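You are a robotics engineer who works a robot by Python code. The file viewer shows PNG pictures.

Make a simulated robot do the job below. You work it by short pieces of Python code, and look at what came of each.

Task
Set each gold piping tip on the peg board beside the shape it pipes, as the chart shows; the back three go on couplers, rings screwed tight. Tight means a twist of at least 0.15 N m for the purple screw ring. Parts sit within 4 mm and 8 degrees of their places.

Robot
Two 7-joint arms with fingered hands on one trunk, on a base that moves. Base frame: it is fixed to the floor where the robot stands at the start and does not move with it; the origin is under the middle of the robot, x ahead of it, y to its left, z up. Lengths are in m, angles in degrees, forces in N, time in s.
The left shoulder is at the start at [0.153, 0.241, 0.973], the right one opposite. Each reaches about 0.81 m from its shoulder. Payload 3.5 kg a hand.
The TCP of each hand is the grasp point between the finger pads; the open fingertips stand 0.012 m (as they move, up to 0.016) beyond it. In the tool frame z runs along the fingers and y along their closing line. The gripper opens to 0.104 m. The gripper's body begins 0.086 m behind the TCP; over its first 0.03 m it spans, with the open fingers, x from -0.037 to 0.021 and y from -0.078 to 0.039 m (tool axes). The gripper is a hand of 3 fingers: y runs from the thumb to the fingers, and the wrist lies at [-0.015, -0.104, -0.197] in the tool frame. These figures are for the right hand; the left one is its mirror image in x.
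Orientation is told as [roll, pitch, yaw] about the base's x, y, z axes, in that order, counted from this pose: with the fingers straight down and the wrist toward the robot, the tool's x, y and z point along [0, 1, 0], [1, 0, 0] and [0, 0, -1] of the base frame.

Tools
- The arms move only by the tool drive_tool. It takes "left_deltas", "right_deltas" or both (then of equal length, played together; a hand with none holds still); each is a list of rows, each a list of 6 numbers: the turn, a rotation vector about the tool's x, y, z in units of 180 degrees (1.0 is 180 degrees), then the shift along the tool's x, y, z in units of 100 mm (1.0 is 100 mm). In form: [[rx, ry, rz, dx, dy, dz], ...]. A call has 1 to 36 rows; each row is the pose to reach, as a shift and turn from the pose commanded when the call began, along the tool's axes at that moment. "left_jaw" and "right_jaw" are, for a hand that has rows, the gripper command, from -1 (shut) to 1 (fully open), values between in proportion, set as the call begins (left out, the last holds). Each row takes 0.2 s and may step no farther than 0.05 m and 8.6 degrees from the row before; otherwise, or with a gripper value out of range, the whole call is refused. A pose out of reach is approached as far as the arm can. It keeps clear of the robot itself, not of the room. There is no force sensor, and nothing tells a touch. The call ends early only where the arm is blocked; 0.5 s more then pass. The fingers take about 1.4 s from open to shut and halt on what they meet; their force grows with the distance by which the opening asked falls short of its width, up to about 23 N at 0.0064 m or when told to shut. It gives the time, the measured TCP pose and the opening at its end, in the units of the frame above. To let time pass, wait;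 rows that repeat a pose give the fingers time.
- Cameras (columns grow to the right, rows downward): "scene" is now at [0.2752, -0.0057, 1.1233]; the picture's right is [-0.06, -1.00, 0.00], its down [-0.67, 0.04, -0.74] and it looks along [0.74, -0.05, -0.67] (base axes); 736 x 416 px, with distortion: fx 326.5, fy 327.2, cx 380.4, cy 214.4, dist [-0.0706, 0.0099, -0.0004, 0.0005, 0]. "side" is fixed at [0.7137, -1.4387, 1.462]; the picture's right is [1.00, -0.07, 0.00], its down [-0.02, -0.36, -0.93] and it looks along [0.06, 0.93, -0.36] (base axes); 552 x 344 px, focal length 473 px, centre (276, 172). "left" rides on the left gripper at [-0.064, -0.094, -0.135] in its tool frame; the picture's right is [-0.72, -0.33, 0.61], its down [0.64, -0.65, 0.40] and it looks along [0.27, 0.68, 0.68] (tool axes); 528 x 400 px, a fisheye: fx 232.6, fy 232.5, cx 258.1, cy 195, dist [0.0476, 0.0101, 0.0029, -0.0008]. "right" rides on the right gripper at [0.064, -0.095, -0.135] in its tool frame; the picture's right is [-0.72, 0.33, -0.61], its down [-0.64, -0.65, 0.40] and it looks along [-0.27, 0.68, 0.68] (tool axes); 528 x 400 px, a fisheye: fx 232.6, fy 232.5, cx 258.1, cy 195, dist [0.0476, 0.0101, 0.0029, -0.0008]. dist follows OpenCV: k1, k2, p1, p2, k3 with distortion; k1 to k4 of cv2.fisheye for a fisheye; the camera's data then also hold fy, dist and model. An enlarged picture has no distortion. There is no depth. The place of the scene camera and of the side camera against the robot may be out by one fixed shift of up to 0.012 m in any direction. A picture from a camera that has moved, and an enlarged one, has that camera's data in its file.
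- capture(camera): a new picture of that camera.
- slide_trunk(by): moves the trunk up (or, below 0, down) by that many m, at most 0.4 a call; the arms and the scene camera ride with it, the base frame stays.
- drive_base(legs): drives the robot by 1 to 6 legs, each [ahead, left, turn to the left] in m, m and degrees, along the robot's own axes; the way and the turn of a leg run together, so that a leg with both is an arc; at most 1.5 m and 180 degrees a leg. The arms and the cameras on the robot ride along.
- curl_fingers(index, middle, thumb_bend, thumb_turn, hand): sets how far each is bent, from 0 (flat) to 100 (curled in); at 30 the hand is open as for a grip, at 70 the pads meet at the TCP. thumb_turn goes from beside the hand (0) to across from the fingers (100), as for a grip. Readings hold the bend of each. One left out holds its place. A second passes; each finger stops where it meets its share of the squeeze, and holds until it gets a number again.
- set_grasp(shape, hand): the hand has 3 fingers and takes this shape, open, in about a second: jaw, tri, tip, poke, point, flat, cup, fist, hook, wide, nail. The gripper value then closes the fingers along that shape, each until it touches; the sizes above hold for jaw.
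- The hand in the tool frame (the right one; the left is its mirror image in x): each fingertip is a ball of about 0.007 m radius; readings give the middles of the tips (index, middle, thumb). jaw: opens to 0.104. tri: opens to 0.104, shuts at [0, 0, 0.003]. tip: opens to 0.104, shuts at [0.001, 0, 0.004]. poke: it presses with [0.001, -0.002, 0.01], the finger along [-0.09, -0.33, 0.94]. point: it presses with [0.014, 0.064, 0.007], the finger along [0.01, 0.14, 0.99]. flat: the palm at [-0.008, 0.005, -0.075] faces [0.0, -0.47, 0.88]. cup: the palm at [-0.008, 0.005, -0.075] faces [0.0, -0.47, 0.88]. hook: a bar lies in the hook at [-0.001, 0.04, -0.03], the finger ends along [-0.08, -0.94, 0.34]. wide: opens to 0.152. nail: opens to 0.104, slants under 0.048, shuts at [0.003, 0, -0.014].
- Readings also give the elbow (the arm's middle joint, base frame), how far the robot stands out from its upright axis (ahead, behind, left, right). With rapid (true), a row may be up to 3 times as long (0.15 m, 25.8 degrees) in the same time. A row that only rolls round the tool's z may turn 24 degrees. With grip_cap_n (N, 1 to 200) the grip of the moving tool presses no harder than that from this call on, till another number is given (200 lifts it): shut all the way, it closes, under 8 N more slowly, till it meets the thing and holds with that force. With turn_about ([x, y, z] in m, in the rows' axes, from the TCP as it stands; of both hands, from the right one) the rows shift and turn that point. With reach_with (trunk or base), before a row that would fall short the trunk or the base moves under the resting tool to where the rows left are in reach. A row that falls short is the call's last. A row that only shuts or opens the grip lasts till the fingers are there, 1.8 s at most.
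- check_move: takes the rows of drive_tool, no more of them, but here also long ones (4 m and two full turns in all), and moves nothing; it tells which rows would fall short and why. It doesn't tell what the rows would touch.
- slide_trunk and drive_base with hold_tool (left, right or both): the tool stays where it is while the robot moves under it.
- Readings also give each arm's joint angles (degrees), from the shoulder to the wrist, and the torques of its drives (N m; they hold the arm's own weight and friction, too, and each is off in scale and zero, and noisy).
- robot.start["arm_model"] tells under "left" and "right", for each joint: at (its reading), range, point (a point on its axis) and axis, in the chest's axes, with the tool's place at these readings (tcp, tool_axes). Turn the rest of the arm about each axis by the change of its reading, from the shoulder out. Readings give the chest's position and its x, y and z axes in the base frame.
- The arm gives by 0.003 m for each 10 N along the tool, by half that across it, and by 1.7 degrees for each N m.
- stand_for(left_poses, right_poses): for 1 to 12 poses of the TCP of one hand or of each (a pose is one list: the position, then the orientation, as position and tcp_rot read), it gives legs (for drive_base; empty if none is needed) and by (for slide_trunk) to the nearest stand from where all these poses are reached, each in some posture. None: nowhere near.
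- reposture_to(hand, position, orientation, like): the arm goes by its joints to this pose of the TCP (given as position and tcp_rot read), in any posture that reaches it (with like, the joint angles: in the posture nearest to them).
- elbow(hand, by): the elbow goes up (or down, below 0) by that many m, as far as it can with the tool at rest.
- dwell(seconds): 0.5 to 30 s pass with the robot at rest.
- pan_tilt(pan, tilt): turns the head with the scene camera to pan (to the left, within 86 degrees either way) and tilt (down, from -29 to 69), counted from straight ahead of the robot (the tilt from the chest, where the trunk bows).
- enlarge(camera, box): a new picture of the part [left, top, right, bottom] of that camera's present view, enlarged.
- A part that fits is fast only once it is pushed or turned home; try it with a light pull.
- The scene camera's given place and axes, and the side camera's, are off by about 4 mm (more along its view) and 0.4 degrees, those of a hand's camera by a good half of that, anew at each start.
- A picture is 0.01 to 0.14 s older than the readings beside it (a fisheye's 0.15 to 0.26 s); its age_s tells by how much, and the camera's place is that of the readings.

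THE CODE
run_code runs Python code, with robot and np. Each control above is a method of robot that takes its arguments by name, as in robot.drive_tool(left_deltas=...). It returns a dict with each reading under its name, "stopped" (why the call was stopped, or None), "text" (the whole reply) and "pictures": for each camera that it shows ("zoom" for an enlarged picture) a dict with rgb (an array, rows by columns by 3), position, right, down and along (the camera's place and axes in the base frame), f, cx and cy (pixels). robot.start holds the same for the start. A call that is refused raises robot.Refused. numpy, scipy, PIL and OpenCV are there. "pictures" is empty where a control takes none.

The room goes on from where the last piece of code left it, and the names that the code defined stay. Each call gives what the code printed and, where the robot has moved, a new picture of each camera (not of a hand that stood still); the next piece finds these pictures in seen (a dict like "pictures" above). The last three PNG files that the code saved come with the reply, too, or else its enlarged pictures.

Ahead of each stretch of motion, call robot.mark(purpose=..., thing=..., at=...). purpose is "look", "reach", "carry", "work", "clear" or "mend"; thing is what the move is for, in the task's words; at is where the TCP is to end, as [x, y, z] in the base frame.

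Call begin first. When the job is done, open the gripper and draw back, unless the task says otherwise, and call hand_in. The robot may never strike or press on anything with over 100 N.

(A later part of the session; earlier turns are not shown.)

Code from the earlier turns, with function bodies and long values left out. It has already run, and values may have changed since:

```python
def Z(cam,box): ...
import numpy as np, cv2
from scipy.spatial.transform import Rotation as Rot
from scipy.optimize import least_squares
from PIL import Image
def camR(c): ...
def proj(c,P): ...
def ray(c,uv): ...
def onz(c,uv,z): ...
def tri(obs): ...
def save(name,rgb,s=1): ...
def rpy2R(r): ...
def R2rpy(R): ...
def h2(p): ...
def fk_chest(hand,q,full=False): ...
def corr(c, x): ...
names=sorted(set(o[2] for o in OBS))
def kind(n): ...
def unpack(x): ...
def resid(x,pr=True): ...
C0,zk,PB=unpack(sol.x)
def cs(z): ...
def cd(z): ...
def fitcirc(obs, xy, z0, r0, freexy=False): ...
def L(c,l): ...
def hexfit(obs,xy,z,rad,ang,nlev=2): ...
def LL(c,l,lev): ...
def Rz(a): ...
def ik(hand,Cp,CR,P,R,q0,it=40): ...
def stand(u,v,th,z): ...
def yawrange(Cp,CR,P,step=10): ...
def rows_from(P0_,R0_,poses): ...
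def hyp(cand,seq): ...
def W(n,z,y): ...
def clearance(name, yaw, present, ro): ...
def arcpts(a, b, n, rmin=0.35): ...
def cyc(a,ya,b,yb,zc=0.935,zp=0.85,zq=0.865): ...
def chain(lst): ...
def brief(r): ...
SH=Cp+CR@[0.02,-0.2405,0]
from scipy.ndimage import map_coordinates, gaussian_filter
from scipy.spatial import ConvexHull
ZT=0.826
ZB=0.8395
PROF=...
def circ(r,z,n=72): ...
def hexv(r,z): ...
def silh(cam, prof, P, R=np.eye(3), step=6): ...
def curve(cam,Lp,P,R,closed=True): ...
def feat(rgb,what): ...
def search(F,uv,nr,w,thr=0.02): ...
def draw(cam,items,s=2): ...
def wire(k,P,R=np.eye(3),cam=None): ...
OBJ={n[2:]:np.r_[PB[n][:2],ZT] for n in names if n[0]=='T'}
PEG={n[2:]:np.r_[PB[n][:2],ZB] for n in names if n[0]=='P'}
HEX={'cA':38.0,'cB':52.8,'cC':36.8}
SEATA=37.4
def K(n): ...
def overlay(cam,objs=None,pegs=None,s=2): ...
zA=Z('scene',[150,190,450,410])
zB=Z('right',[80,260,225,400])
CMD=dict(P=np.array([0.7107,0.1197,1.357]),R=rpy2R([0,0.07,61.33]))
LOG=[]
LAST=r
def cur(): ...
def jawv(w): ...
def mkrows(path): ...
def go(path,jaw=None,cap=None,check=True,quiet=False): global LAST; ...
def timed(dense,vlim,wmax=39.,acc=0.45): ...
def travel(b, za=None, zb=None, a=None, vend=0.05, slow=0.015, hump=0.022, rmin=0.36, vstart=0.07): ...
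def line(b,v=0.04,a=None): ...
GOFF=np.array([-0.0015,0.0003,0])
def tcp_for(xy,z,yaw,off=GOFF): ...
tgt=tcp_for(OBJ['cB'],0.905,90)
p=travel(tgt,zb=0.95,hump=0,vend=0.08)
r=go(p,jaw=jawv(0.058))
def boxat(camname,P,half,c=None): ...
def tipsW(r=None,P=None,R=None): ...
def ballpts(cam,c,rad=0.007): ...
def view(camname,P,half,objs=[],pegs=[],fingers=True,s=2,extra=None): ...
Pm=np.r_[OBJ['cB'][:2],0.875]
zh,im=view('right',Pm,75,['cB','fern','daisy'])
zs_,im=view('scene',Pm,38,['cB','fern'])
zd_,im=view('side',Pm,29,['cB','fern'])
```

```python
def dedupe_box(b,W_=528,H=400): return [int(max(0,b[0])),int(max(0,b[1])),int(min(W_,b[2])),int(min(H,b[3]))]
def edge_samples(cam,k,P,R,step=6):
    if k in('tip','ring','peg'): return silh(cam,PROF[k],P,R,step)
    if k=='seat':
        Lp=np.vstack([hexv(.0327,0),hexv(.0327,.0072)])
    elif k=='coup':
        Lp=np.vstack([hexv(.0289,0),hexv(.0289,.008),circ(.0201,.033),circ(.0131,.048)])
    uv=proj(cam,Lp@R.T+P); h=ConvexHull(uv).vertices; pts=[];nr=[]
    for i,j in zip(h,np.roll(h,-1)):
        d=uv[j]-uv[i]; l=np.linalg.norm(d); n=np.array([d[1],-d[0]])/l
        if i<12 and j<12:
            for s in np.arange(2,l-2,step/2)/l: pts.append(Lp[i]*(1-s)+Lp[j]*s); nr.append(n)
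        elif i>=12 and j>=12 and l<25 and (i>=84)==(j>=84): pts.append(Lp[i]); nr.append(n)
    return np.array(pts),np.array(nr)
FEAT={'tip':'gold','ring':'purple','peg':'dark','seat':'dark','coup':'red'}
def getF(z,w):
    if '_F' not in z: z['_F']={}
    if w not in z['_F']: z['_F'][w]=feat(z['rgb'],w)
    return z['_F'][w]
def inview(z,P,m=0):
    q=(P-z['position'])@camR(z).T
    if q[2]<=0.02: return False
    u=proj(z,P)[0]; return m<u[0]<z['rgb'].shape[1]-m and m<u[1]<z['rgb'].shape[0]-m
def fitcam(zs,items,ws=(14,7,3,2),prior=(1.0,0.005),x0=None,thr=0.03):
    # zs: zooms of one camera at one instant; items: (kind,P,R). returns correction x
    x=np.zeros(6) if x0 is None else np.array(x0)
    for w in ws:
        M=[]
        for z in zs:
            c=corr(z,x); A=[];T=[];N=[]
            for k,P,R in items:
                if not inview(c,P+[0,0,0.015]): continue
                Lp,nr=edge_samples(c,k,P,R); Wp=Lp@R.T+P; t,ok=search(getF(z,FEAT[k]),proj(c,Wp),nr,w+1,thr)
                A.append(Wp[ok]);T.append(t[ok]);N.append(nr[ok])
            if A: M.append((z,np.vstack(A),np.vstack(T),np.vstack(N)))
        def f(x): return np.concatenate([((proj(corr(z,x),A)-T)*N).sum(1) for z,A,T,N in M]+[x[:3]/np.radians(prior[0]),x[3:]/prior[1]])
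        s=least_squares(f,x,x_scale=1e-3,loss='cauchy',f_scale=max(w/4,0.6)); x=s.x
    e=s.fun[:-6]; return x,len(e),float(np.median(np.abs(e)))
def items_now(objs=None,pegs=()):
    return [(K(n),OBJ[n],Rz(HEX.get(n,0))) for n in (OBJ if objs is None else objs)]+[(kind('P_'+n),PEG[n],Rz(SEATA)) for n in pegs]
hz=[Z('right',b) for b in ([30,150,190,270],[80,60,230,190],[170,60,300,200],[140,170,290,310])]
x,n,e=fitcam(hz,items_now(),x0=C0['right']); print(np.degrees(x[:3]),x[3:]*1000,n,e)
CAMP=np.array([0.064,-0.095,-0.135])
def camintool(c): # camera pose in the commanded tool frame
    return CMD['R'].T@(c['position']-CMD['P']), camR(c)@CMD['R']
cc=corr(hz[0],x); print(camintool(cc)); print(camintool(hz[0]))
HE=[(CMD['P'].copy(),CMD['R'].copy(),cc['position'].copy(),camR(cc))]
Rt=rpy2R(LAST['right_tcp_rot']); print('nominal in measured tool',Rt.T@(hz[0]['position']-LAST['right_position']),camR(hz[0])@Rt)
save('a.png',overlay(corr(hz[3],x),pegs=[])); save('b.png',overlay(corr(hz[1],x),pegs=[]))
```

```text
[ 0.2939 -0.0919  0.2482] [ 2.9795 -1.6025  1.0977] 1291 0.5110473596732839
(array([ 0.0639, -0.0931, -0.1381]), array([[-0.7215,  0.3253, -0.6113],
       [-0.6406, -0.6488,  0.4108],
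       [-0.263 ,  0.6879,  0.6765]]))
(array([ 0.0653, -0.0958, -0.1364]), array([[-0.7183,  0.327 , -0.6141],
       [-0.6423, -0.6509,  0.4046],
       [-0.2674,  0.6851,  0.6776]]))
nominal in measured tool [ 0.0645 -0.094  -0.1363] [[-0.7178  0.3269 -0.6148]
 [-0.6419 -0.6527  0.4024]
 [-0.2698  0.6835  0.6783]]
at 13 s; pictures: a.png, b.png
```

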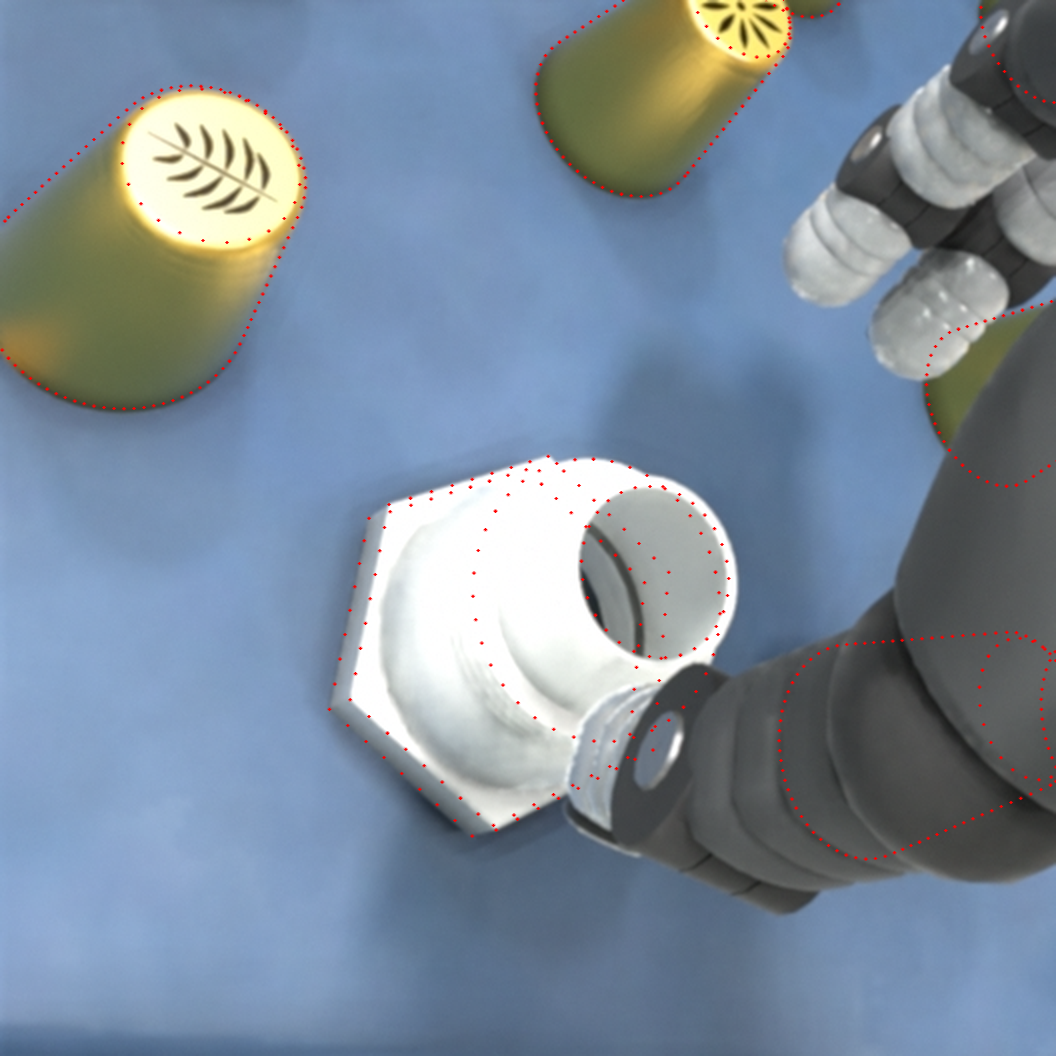

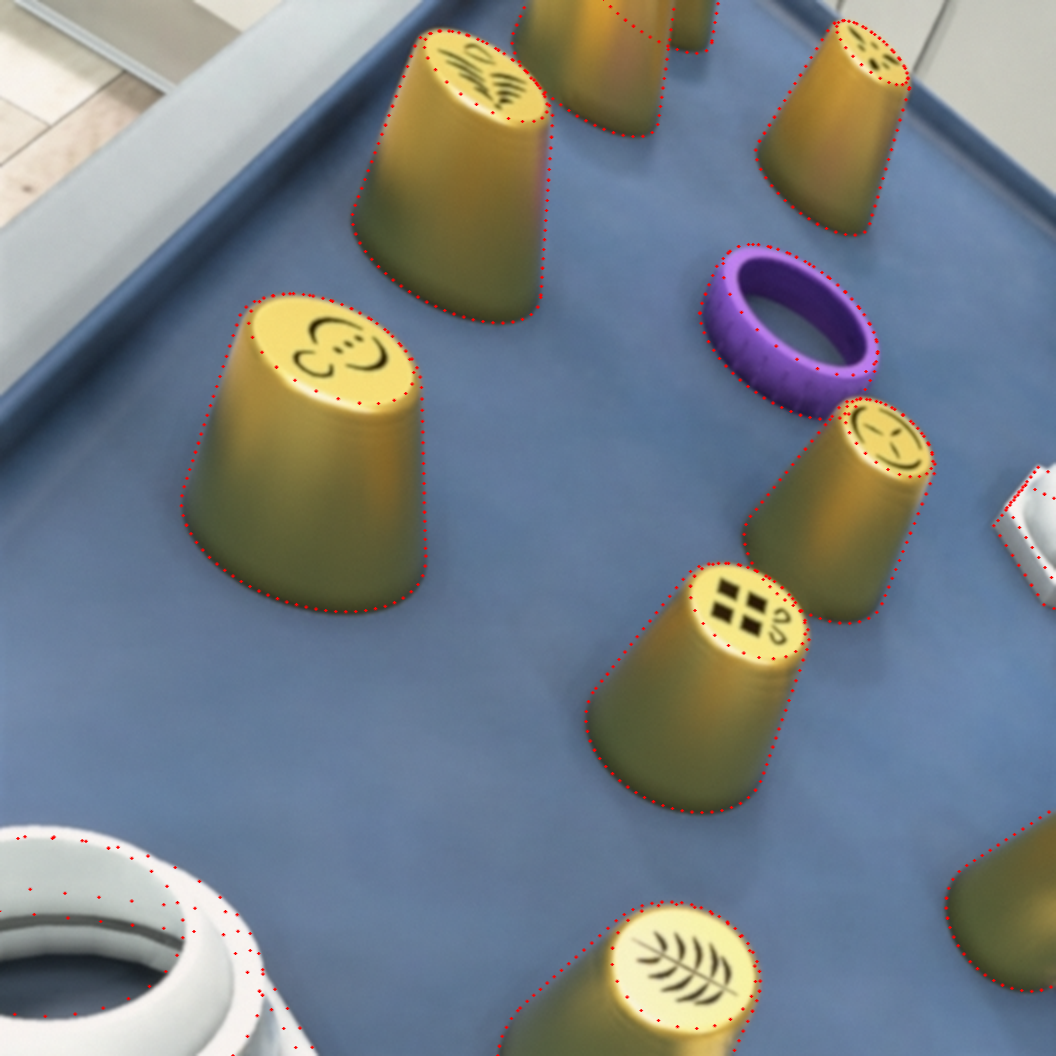

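```python
def setpose(z,c):
    d=dict(z)
    for k in('position','right','down','along'): d[k]=c[k]
    return d
zh2=setpose(zh,cc)
xs,n,e=fitcam([zs_],items_now(['cB','fern','daisy','pinwheel','rose']),prior=(0.2,0.003)); print(xs,n,e); zs2=corr(zs_,xs)
xd,n,e=fitcam([zd_],items_now(['cB','fern','daisy','pinwheel','rose','heart','star']),prior=(0.2,0.003)); print(xd,n,e); zd2=corr(zd_,xd)
TW=tipsW()
for i,o in [(0,[(zh2,h2((715,188))),(zs2,h2((500,320))),(zd2,h2((492,232)))]),(1,[(zh2,h2((803,262))),(zs2,h2((516,250))),(zd2,h2((556,234)))]),(2,[(zs2,h2((918,348))),(zd2,h2((531,338)))])]:
    P,res=tri(o); print(i,(P-TW[i])*1000,np.array(res)*1000)
```

```text
[ 0.0042  0.0015 -0.0005 -0.001   0.004  -0.0011] 268 0.4760722442928773
[-0.0007 -0.0017  0.0006  0.0025 -0.0014 -0.0012] 311 0.4772112757719201
0 [-3.5704  0.5819  1.7392] [1.4726 0.9361 0.5587]
1 [-2.163   1.4933  2.0332] [2.0992 1.3317 0.8246]
2 [-3.2532  0.2719  0.5712] [0.2178 0.2178]
at 13 s; pictures: none, as the robot has not moved
```

```python
OFF=np.array([-0.003,0.0006,0.0013]); CMD['P']=CMD['P']+OFF
HE=[(CMD['P'].copy(),CMD['R'].copy(),cc['position'].copy(),camR(cc))]
HEp,HER=camintool(cc); print(HEp)
def handcam(z,P=None,R=None):
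    # hand picture placed by the commanded pose and the calibrated mount
    P=CMD['P'] if P is None else P; R=CMD['R'] if R is None else R
    d=dict(z); d['position']=P+R@HEp; d['right'],d['down'],d['along']=HER@R.T; return d
def travel(b,za=None,zb=None,a=None,vend=0.05,slow=0.015,hump=0.022,rmin=0.36,vstart=0.07):
    a=cur() if a is None else np.array(a,float); b=np.array(b,float)
    za=a[2] if za is None else max(za,a[2]); zb=b[2] if zb is None else max(zb,b[2])
    pts=[np.r_[a[:2],z,a[3]] for z in np.linspace(a[2],za,25)[:-1]] if za>a[2]+1e-5 else []
    n=300; s=np.linspace(0,1,n); Lh=np.linalg.norm(b[:2]-a[:2]); rr=min(0.05,Lh/2.01)/max(Lh,1e-6)
    s=0.5-0.5*np.cos(np.pi*s); yaw=a[3]+(b[3]-a[3])*s
    xy0=a[:2]+np.outer(s,b[:2]-a[:2])
    up=np.sqrt(np.clip(1-(1-np.minimum(s/rr,1))**2,0,1)); dn=np.sqrt(np.clip(1-(1-np.minimum((1-s)/rr,1))**2,0,1))
    sm=s*s*(3-2*s); z=za+(zb-za)*sm+hump*np.minimum(up,dn)
    c_,s_=np.cos(np.radians(yaw)),np.sin(np.radians(yaw)); wo=np.c_[-0.104*c_+0.015*s_,-0.104*s_-0.015*c_]
    nrm=np.array([-(b-a)[1],(b-a)[0]])/max(Lh,1e-6); nrm*=np.sign(nrm@((a[:2]+b[:2])/2-SH[:2]))
    def wd(xy): return np.sqrt(((xy+wo-SH[:2])**2).sum(1)+(z+0.197-SH[2])**2)
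    d0=wd(xy0); need=np.minimum(0.275,d0[0]+(d0[-1]-d0[0])*s-0.012)
    for k in np.arange(0,0.2,0.005):
        xy=xy0+np.outer(k*np.sin(np.pi*s),nrm)
        if (wd(xy)>=need).all(): break
    pts+=list(np.c_[xy,z,yaw])
    if zb>b[2]+1e-5: pts+=[np.r_[b[:2],z,b[3]] for z in np.linspace(zb,b[2],40)[1:]]
    D=np.array(pts); v=np.full(len(D),0.225)
    db=np.linalg.norm(D[:,:3]-b[:3],axis=1); da=np.linalg.norm(D[:,:3]-a[:3],axis=1)
    v[np.linalg.norm(D[:,:2]-b[:2],axis=1)<0.02]=0.11; v[np.linalg.norm(D[:,:2]-a[:2],axis=1)<0.012]=0.13
    v[db<slow]=vend; v[da<0.012]=np.minimum(v[da<0.012],vstart)
    return timed(D,v)
g=tcp_for(OBJ['cB'],0.858,90)
a=cur(); mid=np.r_[g[:2],0.885,90]
p=timed(np.vstack([np.linspace(a,mid,30),np.linspace(mid,g,30)[1:]]),np.full(59,0.06))
r=go(p)
r=go([cur()],jaw=-1,cap=12); brief(r)
```

```text
[ 0.0609 -0.0937 -0.1368]
t 14.2 n 5 stop None cmd [ 0.7949 -0.0798  0.858  90.    ] err mm [ 1.9 -2.  -1.6] deg [0.1 0.  0.1] open 0.058 elbow [0.792, -0.3925, 1.242] q [ 53  95 -92 118  63 -13   7]
t 15.8 n 1 stop None cmd [ 0.7949 -0.0798  0.858  90.    ] err mm [ 2.1 -2.  -1.5] deg [0.1 0.  0.1] open 0.0317 elbow [0.792, -0.3925, 1.242] q [ 53  95 -92 118  63 -13   7]
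t 15.8 stopped None pos [0.797, -0.0818, 0.8565] rot [0.0, -0.1, 90.1] open 0.0317 elbow [0.792, -0.3925, 1.242] 
 q [53.0, 95.4, -92.2, 118.4, 63.3, -12.7, 6.9] tq [2.84, 6.63, 3.37, 1.8, 0.06, 0.78, -0.03] 
 tips [[0.006, 0.0238, 0.0039], [-0.0111, 0.0215, 0.0031], [0.0006, -0.0247, 0.0025]] chest [0.3077, -0.1476, 1.2454] base [0.2918, -0.18, 61.4]
at 16 s; pictures: scene, right, side
```

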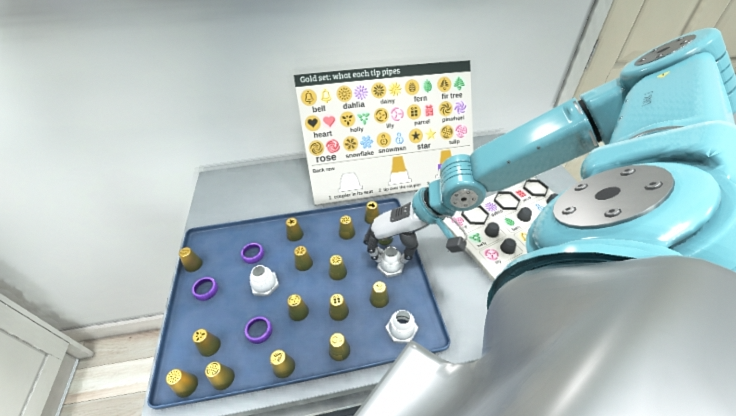

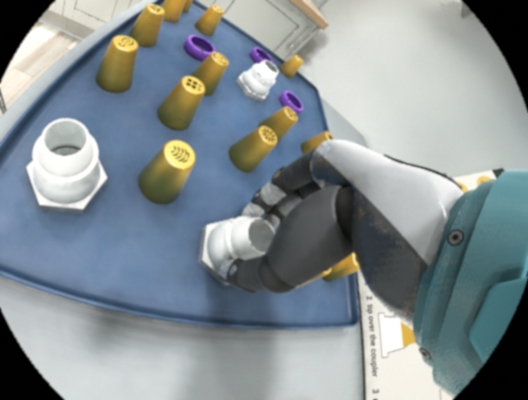

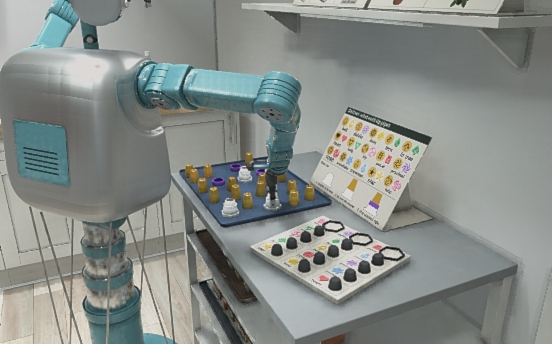

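```python
def view(camname,P,half,objs=[],pegs=[],fingers=True,s=2,extra=None):
    z=Z(camname,boxat(camname,P,half))
    z=handcam(z) if camname=='right' else corr(z,C0[camname])
    it=[]
    for n in objs: it.append((wire(K(n),OBJ[n],Rz(HEX.get(n,0)),z),(255,0,0)))
    for n in pegs: it.append((wire(kind('P_'+n),PEG[n],Rz(SEATA),z),(255,0,0)))
    if fingers:
        for c in tipsW(): it.append((ballpts(z,c),(0,255,0)))
    if extra: it+=extra(z)
    return z,draw(z,it,s)
Pm=np.r_[OBJ['cB'][:2],0.85]
zh,im=view('right',Pm,55,['cB','fern','daisy']); save('a.png',im)
zs_,im=view('scene',Pm,35,['cB','fern']); save('b.png',im)
zd_,im=view('side',Pm,29,['cB','fern']); save('c.png',im)
hz=[handcam(Z('right',b)) for b in ([20,110,200,230],[80,20,230,160],[190,40,310,180])]
x,n,e=fitcam(hz,items_now([o for o in OBJ if o!='cB'])); print(np.degrees(x[:3]),x[3:]*1000,n,e)
```

```text
[-0.0906 -0.0303 -0.0704] [-1.4875  1.1165  2.1645] 1081 0.5163095665570576
at 16 s; pictures: a.png, b.png, c.png
```

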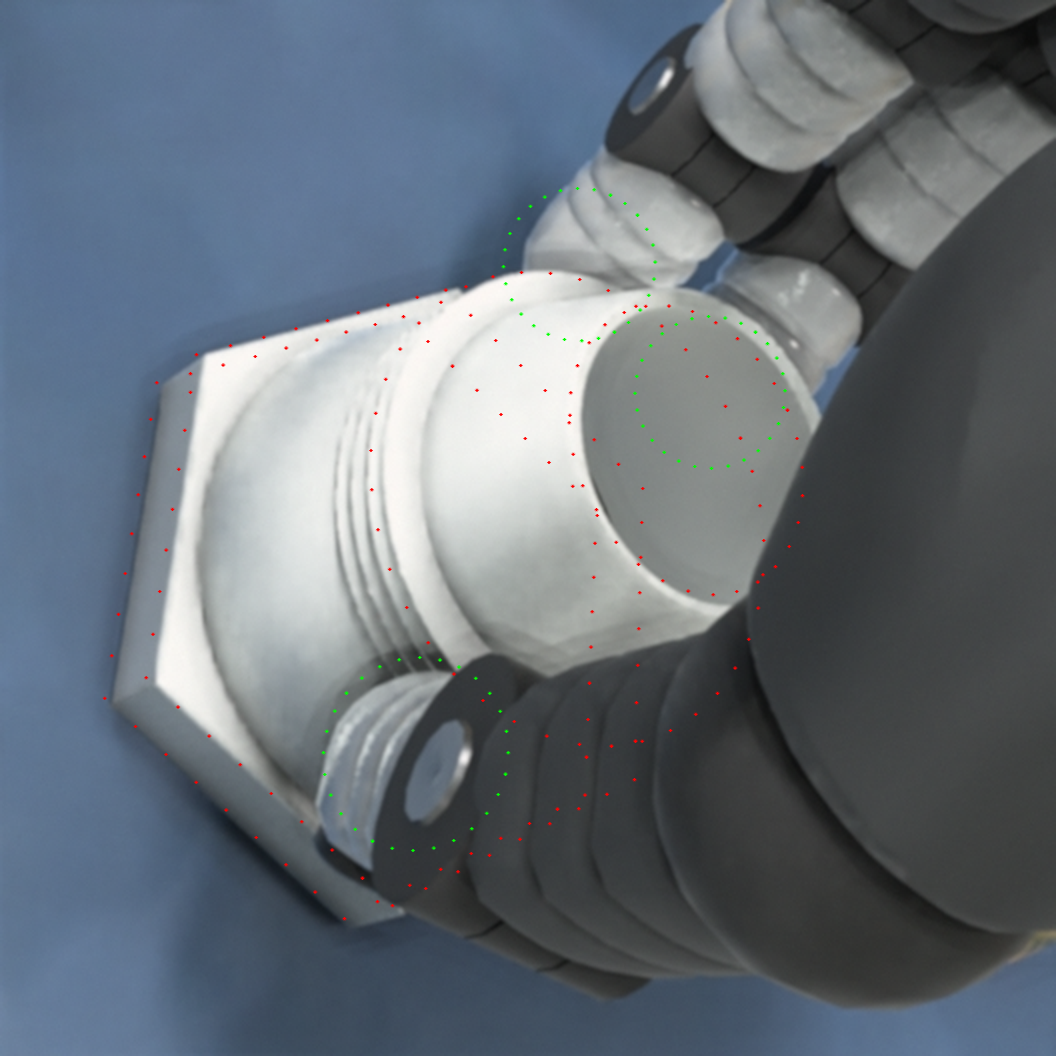

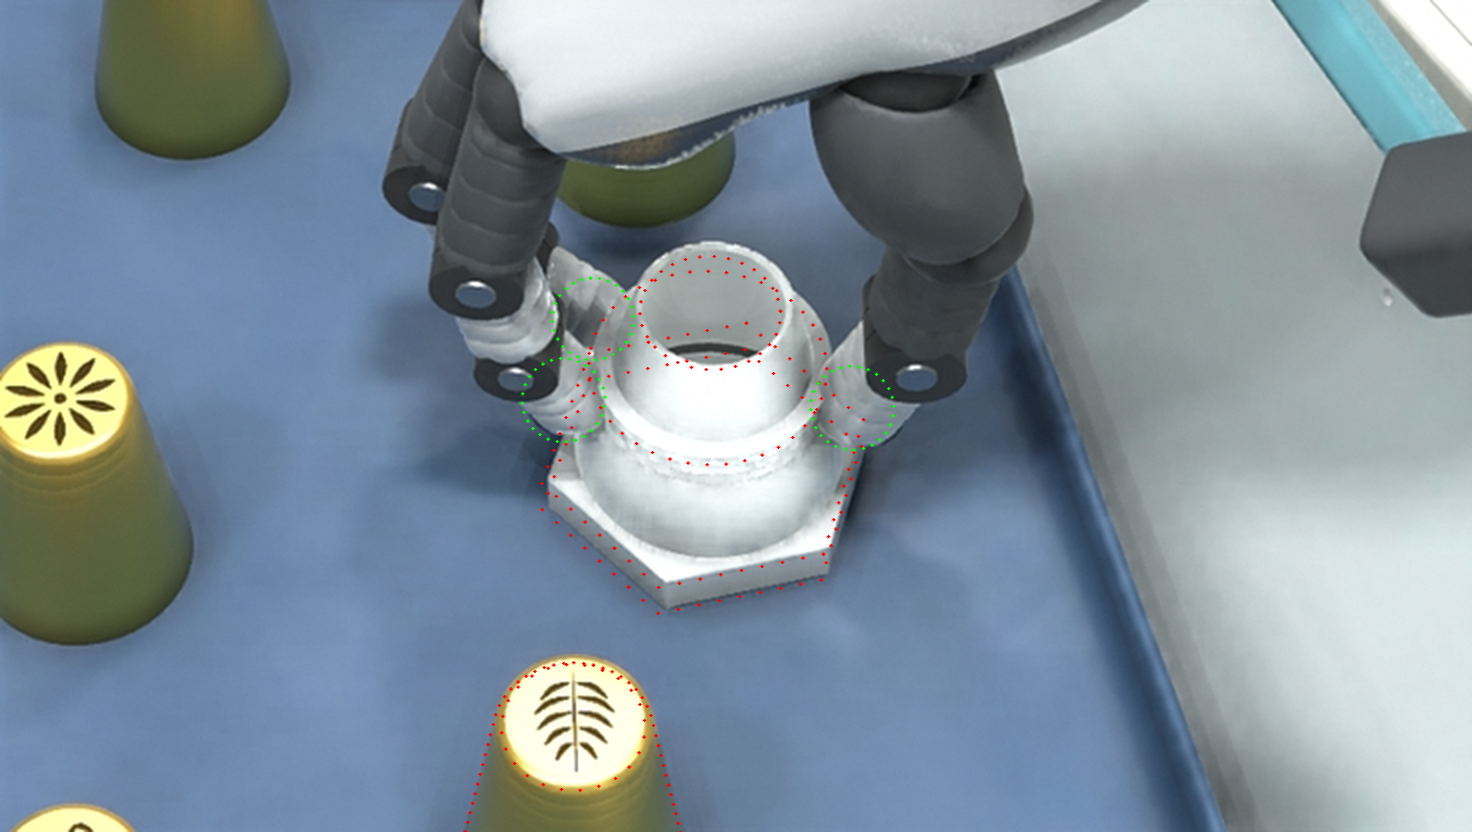

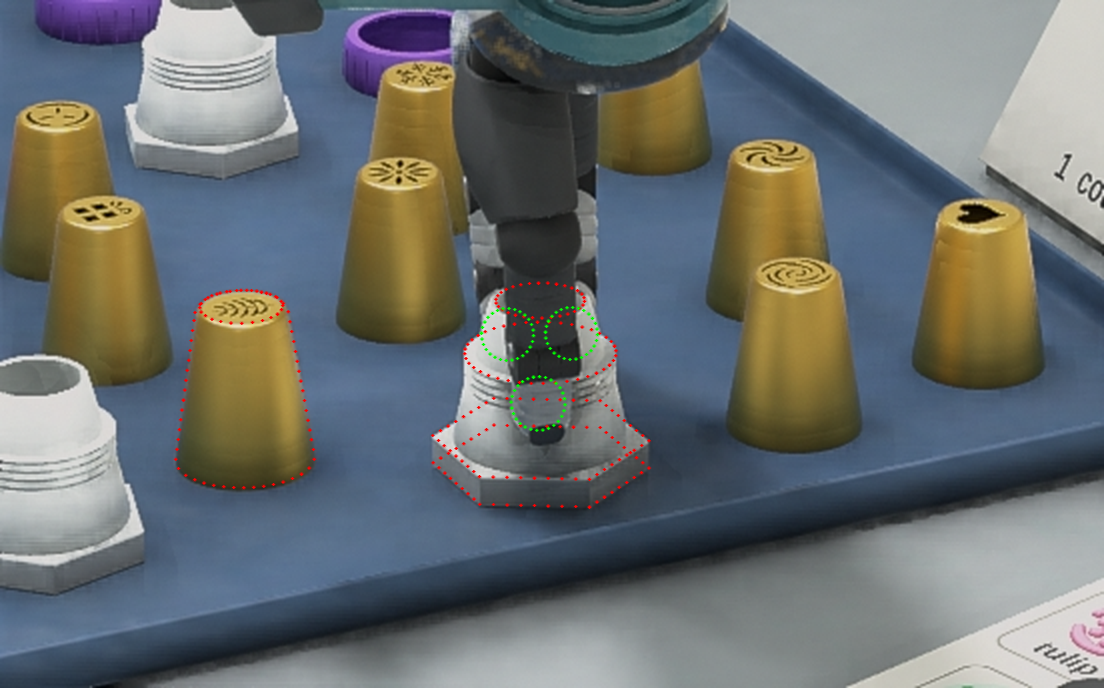

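```python
cc=corr(hz[0],x); CMD['P']=CMD['P']+[0,0,-0.0008]
HEp,HER=camintool(cc); print(HEp); HE=[(CMD['P'].copy(),CMD['R'].copy(),cc['position'].copy(),camR(cc))]
def hexedges(cam,P,R,r,z,facing=None,n=14,m=0.12):
    v=hexv(r,z); Lp=[];N=[]
    for i in range(6):
        a,b=v[i],v[(i+1)%6]; out=(a+b)/2; out[2]=0; out/=np.linalg.norm(out)
        f=(R@out)@(cam['position']-(R@((a+b)/2)+P))
        if facing=='front' and f<0.02: continue
        if facing=='back' and f>-0.02: continue
        pts=np.array([a+(b-a)*s for s in np.linspace(m,1-m,n)]); uv=proj(cam,pts@R.T+P); d=uv[-1]-uv[0]; nn=np.array([d[1],-d[0]])/np.linalg.norm(d)
        if nn@(proj(cam,(pts[n//2]+out*0.001)@R.T+P)[0]-uv[n//2])<0: nn=-nn
        Lp.append(pts);N.append(np.tile(nn,(n,1)))
    return np.vstack(Lp),np.vstack(N)
def coup_edges(cam,P,R):
    E=[]
    Lp,N=hexedges(cam,P,R,.0289,.008,'front'); E.append((Lp,N,'bright'))
    Lp,N=hexedges(cam,P,R,.0289,0,'front'); E.append((Lp,N,'any'))
    Lp,N=curve(cam,circ(.0117,.048,60),P,R); E.append((Lp,N,'dark'))
    Lp,N=hexedges(cam,P,R,.0289,.008,'back'); E.append((Lp,N,'bright'))
    return E
def searchE(z,uv,N,w,what,thr):
    if what=='any':
        F=getF(z,'red'); t1,o1=search(F,uv,N,w,thr); t2,o2=search(-F,uv,N,w,thr)
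        d1=np.where(o1,np.linalg.norm(t1-uv,axis=1),99); d2=np.where(o2,np.linalg.norm(t2-uv,axis=1),99)
        return np.where((d1<d2)[:,None],t1,t2),o1|o2
    return search(getF(z,what),uv,N,w,thr)
def fitobj(zs,edges,P,R,ws=(12,6,3,2),sig=(0.003,0.003,0.001,1.5,1.5,4),thr=0.02):
    x=np.zeros(6); sg=np.r_[sig[:3],np.radians(sig[3:])]
    def pose(x): return P+x[:3],Rot.from_rotvec(x[3:]).as_matrix()@R
    for w in ws:
        p,Rr=pose(x); M=[]
        for z in zs:
            for Lp,N,what in edges(z,p,Rr):
                t,ok=searchE(z,proj(z,Lp@Rr.T+p),N,w+1,what,thr)
                if ok.any(): M.append((z,Lp[ok],t[ok],N[ok]))
        def f(x):
            p,Rr=pose(x); return np.concatenate([((proj(z,Lp@Rr.T+p)-t)*N).sum(1) for z,Lp,t,N in M]+[x/sg])
        s=least_squares(f,x,x_scale=1e-3,loss='cauchy',f_scale=max(w/4,0.7)); x=s.x
    p,Rr=pose(x); return p,Rr,x,(len(s.fun)-6,round(float(np.median(np.abs(s.fun[:-6]))),2)),M
zh=handcam(zh)
p_,R_,x_,q_,M=fitobj([zh],coup_edges,OBJ['cB'],Rz(HEX['cB']),sig=(.003,.003,.0002,.5,.5,4)); print(x_[:3]*1000,np.degrees(x_[3:]),q_)
HELD=(CMD['R'].T@(p_-CMD['P']),CMD['R'].T@R_); print(HELD[0])
def hexyaw(R): return np.degrees(np.arctan2(R[1,0],R[0,0]))
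def place_pose(xy,zbot,yaw):
    o=rpy2R([0,0,yaw])@HELD[0]; return np.array([xy[0]-o[0],xy[1]-o[1],zbot-o[2],yaw])
def seat_yaw(near):
    h=hexyaw(rpy2R([0,0,near])@HELD[1]); return near+((SEATA-h+30)%60-30)
yw=seat_yaw(15); tgt=place_pose(PEG['s2'],0.851,yw); print(tgt)
p=travel(tgt,za=0.917,zb=0.905,vend=0.035); p=np.vstack([p,p[-1]]); print(len(p))
robot.mark(purpose='carry',thing='coupler to the parcel seat',at=list(map(float,place_pose(PEG['s2'],ZB,yw)[:3])))
r=go(p); brief(r); del OBJ['cB']
```

```text
[ 0.0607 -0.0934 -0.1348]
[ 0.456  -1.1056 -0.0138] [ 0.7075 -0.3483 -0.2036] (104, 0.25)
[-0.002  -0.0008  0.0312]
[ 1.0799 -0.4108  0.8822 14.8046]
19
t 19.8 n 19 stop None cmd [ 1.0799 -0.4108  0.8822 14.8046] err mm [ 3.8 -2.6  0.1] deg [0.14 0.24 0.1 ] open 0.0315 elbow [0.7491, -0.4481, 1.2279] q [  93  108 -130   60  133  -19  -24]
t 19.8 stopped None pos [1.0837, -0.4134, 0.8823] rot [0.2, 0.2, 14.9] open 0.0315 elbow [0.7491, -0.4481, 1.2279] 
 q [93.4, 107.7, -130.3, 60.3, 132.6, -19.0, -24.2] tq [0.09, -0.12, 3.23, -2.22, 0.21, 0.56, -0.03] 
 tips [[0.0064, 0.0224, 0.004], [-0.0107, 0.0203, 0.0035], [0.0006, -0.0247, 0.0025]] chest [0.3062, -0.1492, 1.248] base [0.2918, -0.18, 61.4]
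at 20 s; pictures: scene, right, side
```

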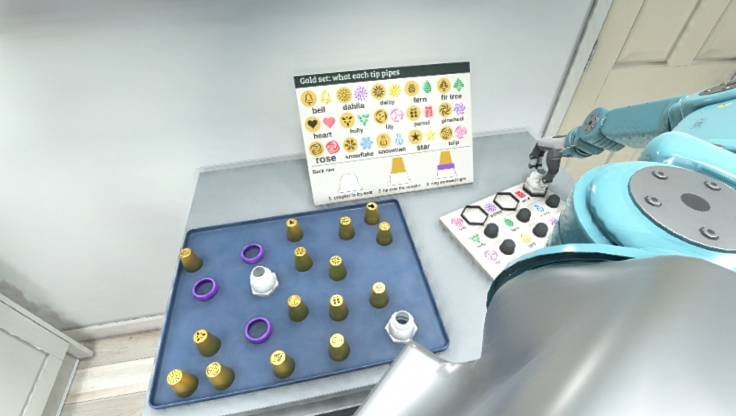

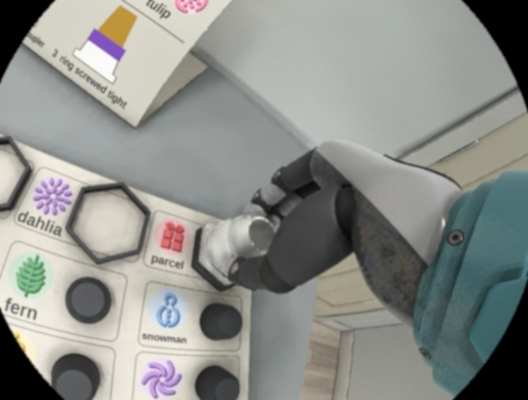

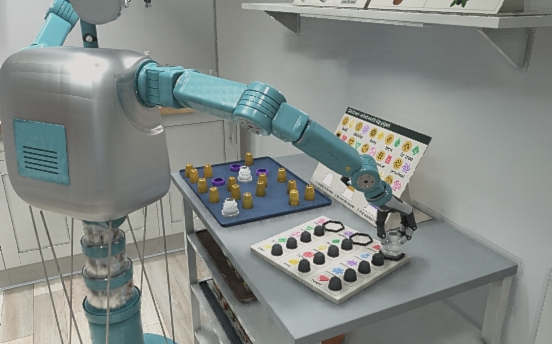

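```python
GRID={'s0':(0,0),'holly':(0,1),'lily':(0,2),'fir':(0,3),'star':(0,4),'s1':(1,0),'fern':(1,1),'bell':(1,2),'rose':(1,3),'daisy':(1,4),'s2':(2,0),'snowman':(2,1),'pinwheel':(2,2),'snowflake':(2,3),'heart':(2,4)}
def gridpos(g):
    a=g[2]; b=np.array([np.cos(a),np.sin(a)]); rgt=np.array([np.sin(a),-np.cos(a)])
    return {n:np.r_[g[:2]+rgt*g[3]*c-b*(0 if r_==0 else g[4]+g[5]*(r_-1)),ZB] for n,(c,r_) in GRID.items()}
s=least_squares(lambda g:np.concatenate([(gridpos(g)[n][:2]-PB['P_'+n][:2])*1000 for n in GRID]),[.958,-.255,.65,.1,.059,.052],x_scale=1e-3)
G=s.x; print(G,np.degrees(G[2]),np.abs(s.fun).max()); PEG=gridpos(G); SEATA=np.degrees(G[2])
def boardfit(boxes,pegs,show=None,ws=(16,8,4,2)):
    hz=[handcam(Z('right',b)) for b in boxes]
    x,n,e=fitcam(hz,items_now([],pegs),ws=ws); cc=corr(hz[0],x)
    Rw=camR(cc).T@HER; Pw=cc['position']-Rw@HEp
    print('hand true-cmd mm',np.round((Pw-CMD['P'])*1000,2),'deg',np.round(np.degrees(Rot.from_matrix(Rw@CMD['R'].T).as_rotvec()),2),n,round(e,2))
    return hz,x,cc,Pw,Rw
hz,x,cc,Pw,Rw=boardfit([[40,160,180,300],[30,270,170,400],[160,270,290,400]],['s1','fern','bell','snowman','pinwheel'])
zh=setpose(Z('right',[175,195,290,310]),cc)
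p0=Pw+Rw@HELD[0]; R0_=Rw@HELD[1]
p_,R_,x_,q_,M=fitobj([zh],coup_edges,p0,R0_); print('in hand shift',x_[:3]*1000,np.degrees(x_[3:]),q_)
print('coupler - seat',(p_-PEG['s2'])*1000,hexyaw(R_)%60,SEATA,'tilt',np.degrees(R_[:2,2]))
def ex(z): return [(wire('coup',p_,R_),(0,255,255)),(wire('seat',PEG['s2'],Rz(SEATA)),(255,0,0))]
save('a.png',draw(zh,ex(zh)))
save('b.png',overlay(corr(hz[0],x),objs=[]))
zd_,im=view('side',PEG['s2']+[0,0,.02],29,[],['s1','snowman'],fingers=False,extra=ex); save('c.png',im)
```

```text
[ 0.9586 -0.255   0.6536  0.0991  0.0583  0.0517] 37.447518831061146 1.0966561852964185
hand true-cmd mm [-1.44  1.45  0.54] deg [ 0.36  0.77 -0.28] 582 0.5
in hand shift [0.2099 0.1303 0.6768] [-0.4622  0.6149 -0.1387] (108, 0.23)
coupler - seat [-1.2124  1.3566 12.7089] 36.97376719509384 37.447518831061146 tilt [0.614  0.2597]
at 20 s; pictures: a.png, b.png, c.png
```

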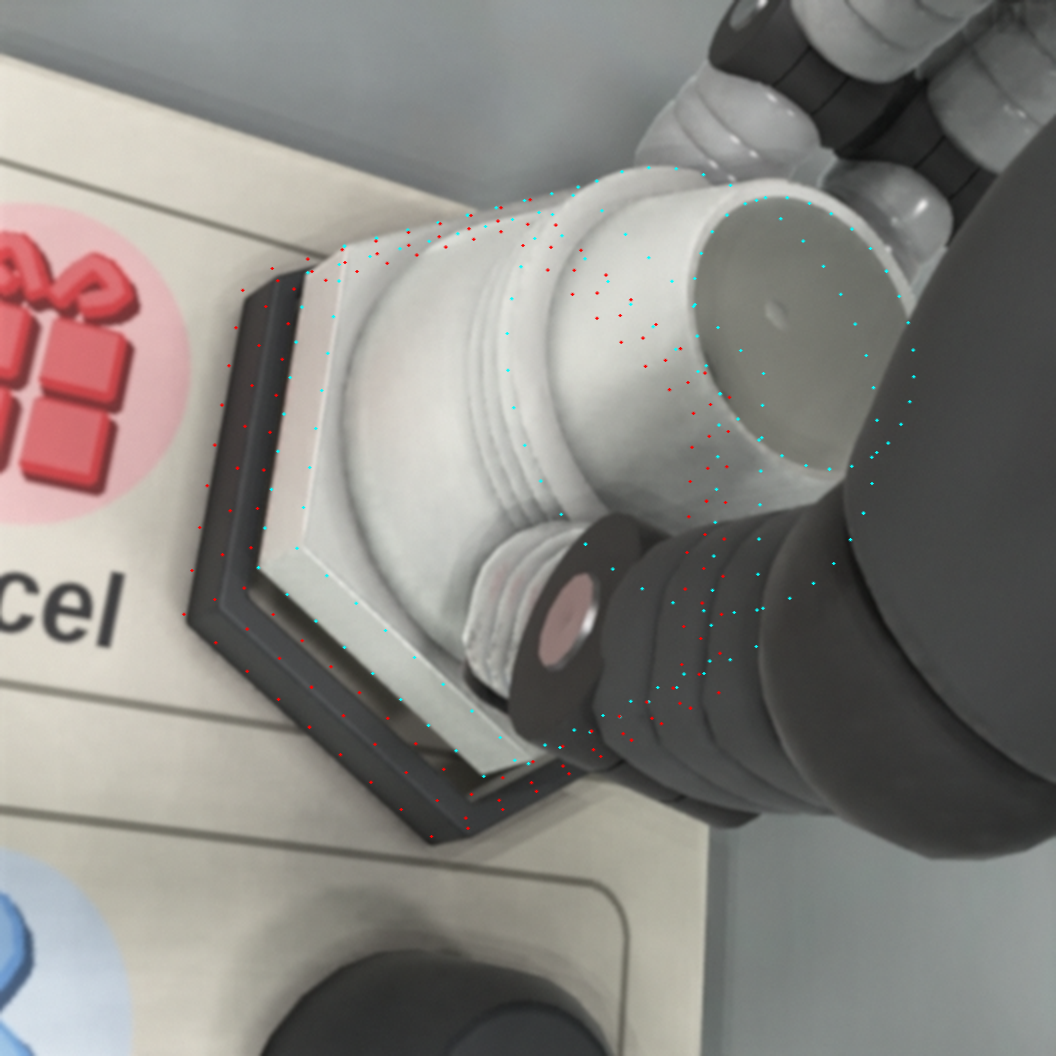

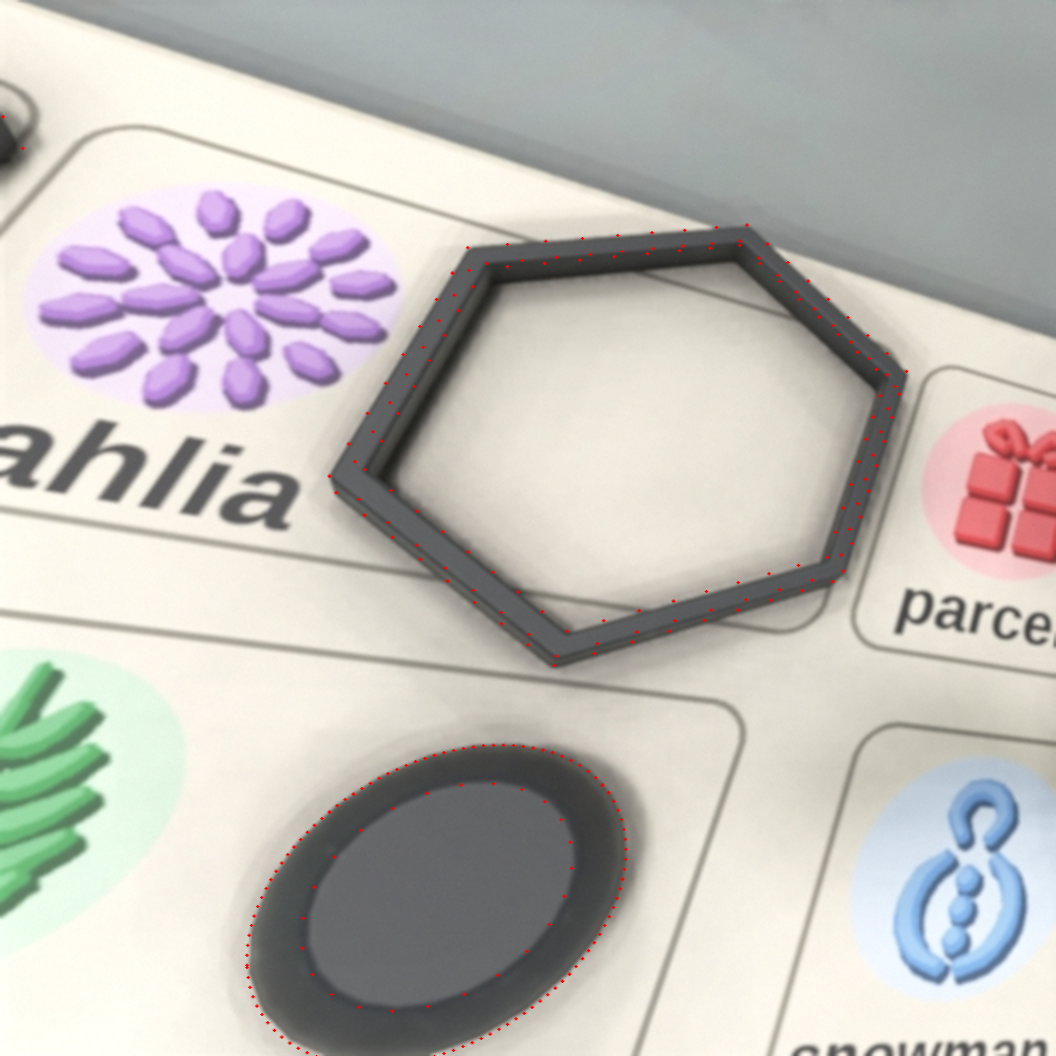

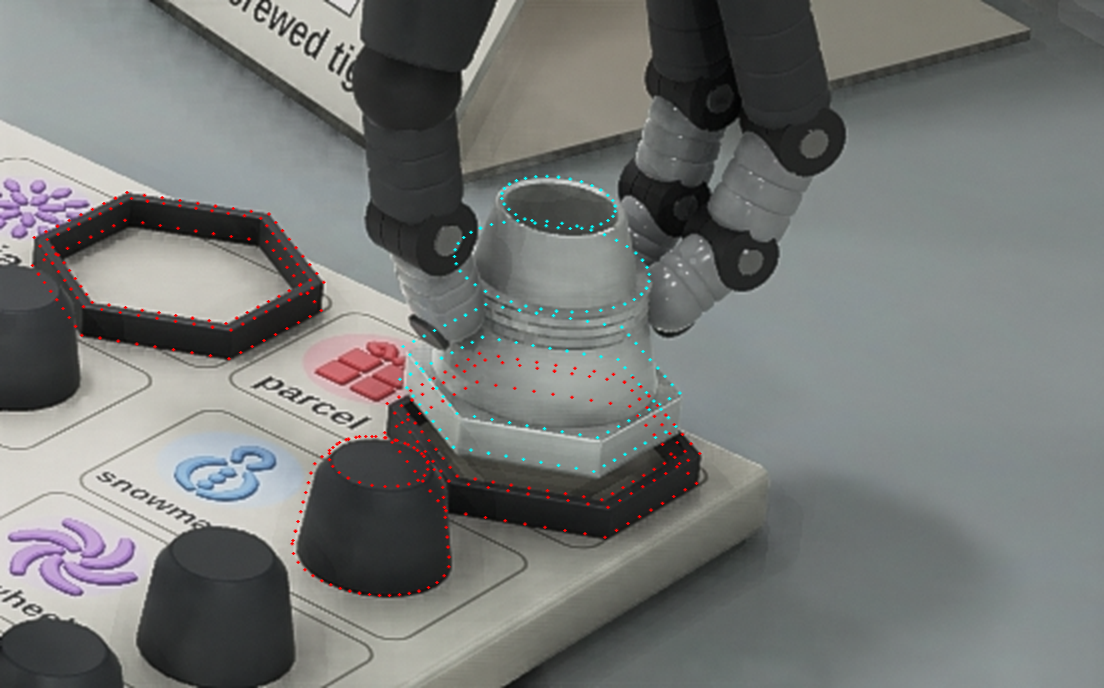

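```python
def seat_edges(cam,P,R,covered=False):
    E=[]
    Lp,N=hexedges(cam,P,R,SEATR,0,'front'); E.append((Lp,N,'dark'))
    if not covered:
        Lp,N=hexedges(cam,P,R,SEATR,SEATH,'back'); E.append((Lp,N,'dark'))
    return E
SEATR=.0327; SEATH=.0072
def jointfit(hzs,szs,seats,pegs,target,held,edges,ws=(12,6,3,2),freegrid=False,rotsig=0.25,verbose=True):
    # x: hand cam 6, side cam 6, held pose 6 (from the pose held by the commanded hand), grid 3, seat r,h, peg dr
    g0=G.copy(); x=np.zeros(24); x[6:12]=SIDEX
    sg=np.r_[[np.radians(rotsig)]*3,[.003]*3,[np.radians(.1)]*3,[.003]*3,.003,.003,.003,np.radians([1.,1.,3.]),([.0005]*6 if freegrid else [1e-6]*6)]
    x0=x.copy(); P0_=CMD['P']+CMD['R']@held[0]; R0h=CMD['R']@held[1]
    def model(x):
        g=g0.copy(); g[3:6]+=x[18:21]
        return gridpos(g),P0_+x[12:15],Rot.from_rotvec(x[15:18]).as_matrix()@R0h
    Rs=Rz(SEATA)
    for w in ws:
        pg,p,Rr=model(x); M=[]
        for ci,zl in enumerate((hzs,szs)):
            for z in zl:
                c=corr(z,x[6*ci:6*ci+6])
                for n in seats+pegs:
                    if not inview(c,pg[n],-60): continue
                    E=seat_edges(c,pg[n],Rs,n==target) if n in seats else [(*silh(c,PROF['peg'],pg[n],Rs,7),'dark')]
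                    for Lp,N,what in E:
                        t,ok=searchE(z,proj(c,Lp@Rs.T+pg[n]),N,w+1,what,0.03)
                        if ok.any(): M.append((ci,z,n,Lp[ok],t[ok],N[ok]))
                if inview(c,p):
                    for Lp,N,what in edges(c,p,Rr):
                        t,ok=searchE(z,proj(c,Lp@Rr.T+p),N,w+1,what,0.015)
                        if ok.any(): M.append((ci,z,None,Lp[ok],t[ok],N[ok]))
        def f(x):
            pg,p,Rr=model(x); out=[]; cc={}
            for ci,z,n,Lp,t,N in M:
                if id(z) not in cc: cc[id(z)]=corr(z,x[6*ci:6*ci+6])
                if n is None: Wp=Lp@Rr.T+p
                elif n in seats: Wp=(Lp*[1+x[21]/SEATR,1+x[21]/SEATR,1+x[22]/SEATH])@Rs.T+pg[n]
                else: Wp=(Lp*[1+x[23]/.015,1+x[23]/.015,1])@Rs.T+pg[n]
                out.append(((proj(cc[id(z)],Wp)-t)*N).sum(1)*(0.6 if n in pegs else 1))
            return np.concatenate(out+[3*(x-x0)/sg])
        s=least_squares(f,x,x_scale=1e-3,loss='soft_l1' if w>8 else 'cauchy',f_scale=max(w/4,0.8)); x=s.x
    pg,p,Rr=model(x); cc=corr(hzs[0],x[:6]); Rw=camR(cc).T@HER; Pw=cc['position']-Rw@HEp
    if verbose:
        print('hand true-cmd mm',np.round((Pw-CMD['P'])*1000,2),'deg',np.round(np.degrees(Rot.from_matrix(Rw@CMD['R'].T).as_rotvec()),2),'n',len(s.fun),'med',round(float(np.median(np.abs(s.fun))),2),'grid',np.round(x[18:]*1000,2))
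        print('held - target mm',np.round((p-pg[target])*1000,2),'yaw',round((hexyaw(Rr)-SEATA+30)%60-30,2),'tilt',np.round(np.degrees(Rr[:2,2]),2))
    return dict(x=x,pg=pg,p=p,R=Rr,Pw=Pw,Rw=Rw)
SIDEX=np.zeros(6)
hzs=[handcam(zh)]+hz
szs=[zd_,corr(Z('side',[270,218,362,276]),C0['side'])]
J=jointfit(hzs,szs,['s0','s1','s2'],['fern','bell','snowman','pinwheel','holly','lily'],'s2',HELD,coup_edges,freegrid=True)
print(J['x'][6:12])
def showJ(J,hz0,sz0,target,k='coup'):
    for nm,z,xx in (('a.png',hz0,J['x'][:6]),('b.png',sz0,J['x'][6:12])):
        c=corr(z,xx); save(nm,draw(c,[(wire(k,J['p'],J['R'],c),(0,255,255)),(wire(kind('P_'+target),J['pg'][target],Rz(SEATA),c),(255,0,0))]))
showJ(J,hzs[0],szs[0],'s2')
```

```text
hand true-cmd mm [-1.23  2.53  0.49] deg [-0.05  0.3  -0.11] n 1188 med 0.21 grid [-0.04 -0.85 -0.13  0.08  0.05 -0.17]
held - target mm [-0.18  2.13 11.38] yaw -0.2 tilt [0.6  0.32]
[-0.0042  0.0004  0.0002 -0.0002 -0.0055  0.0023]
at 20 s; pictures: a.png, b.png
```

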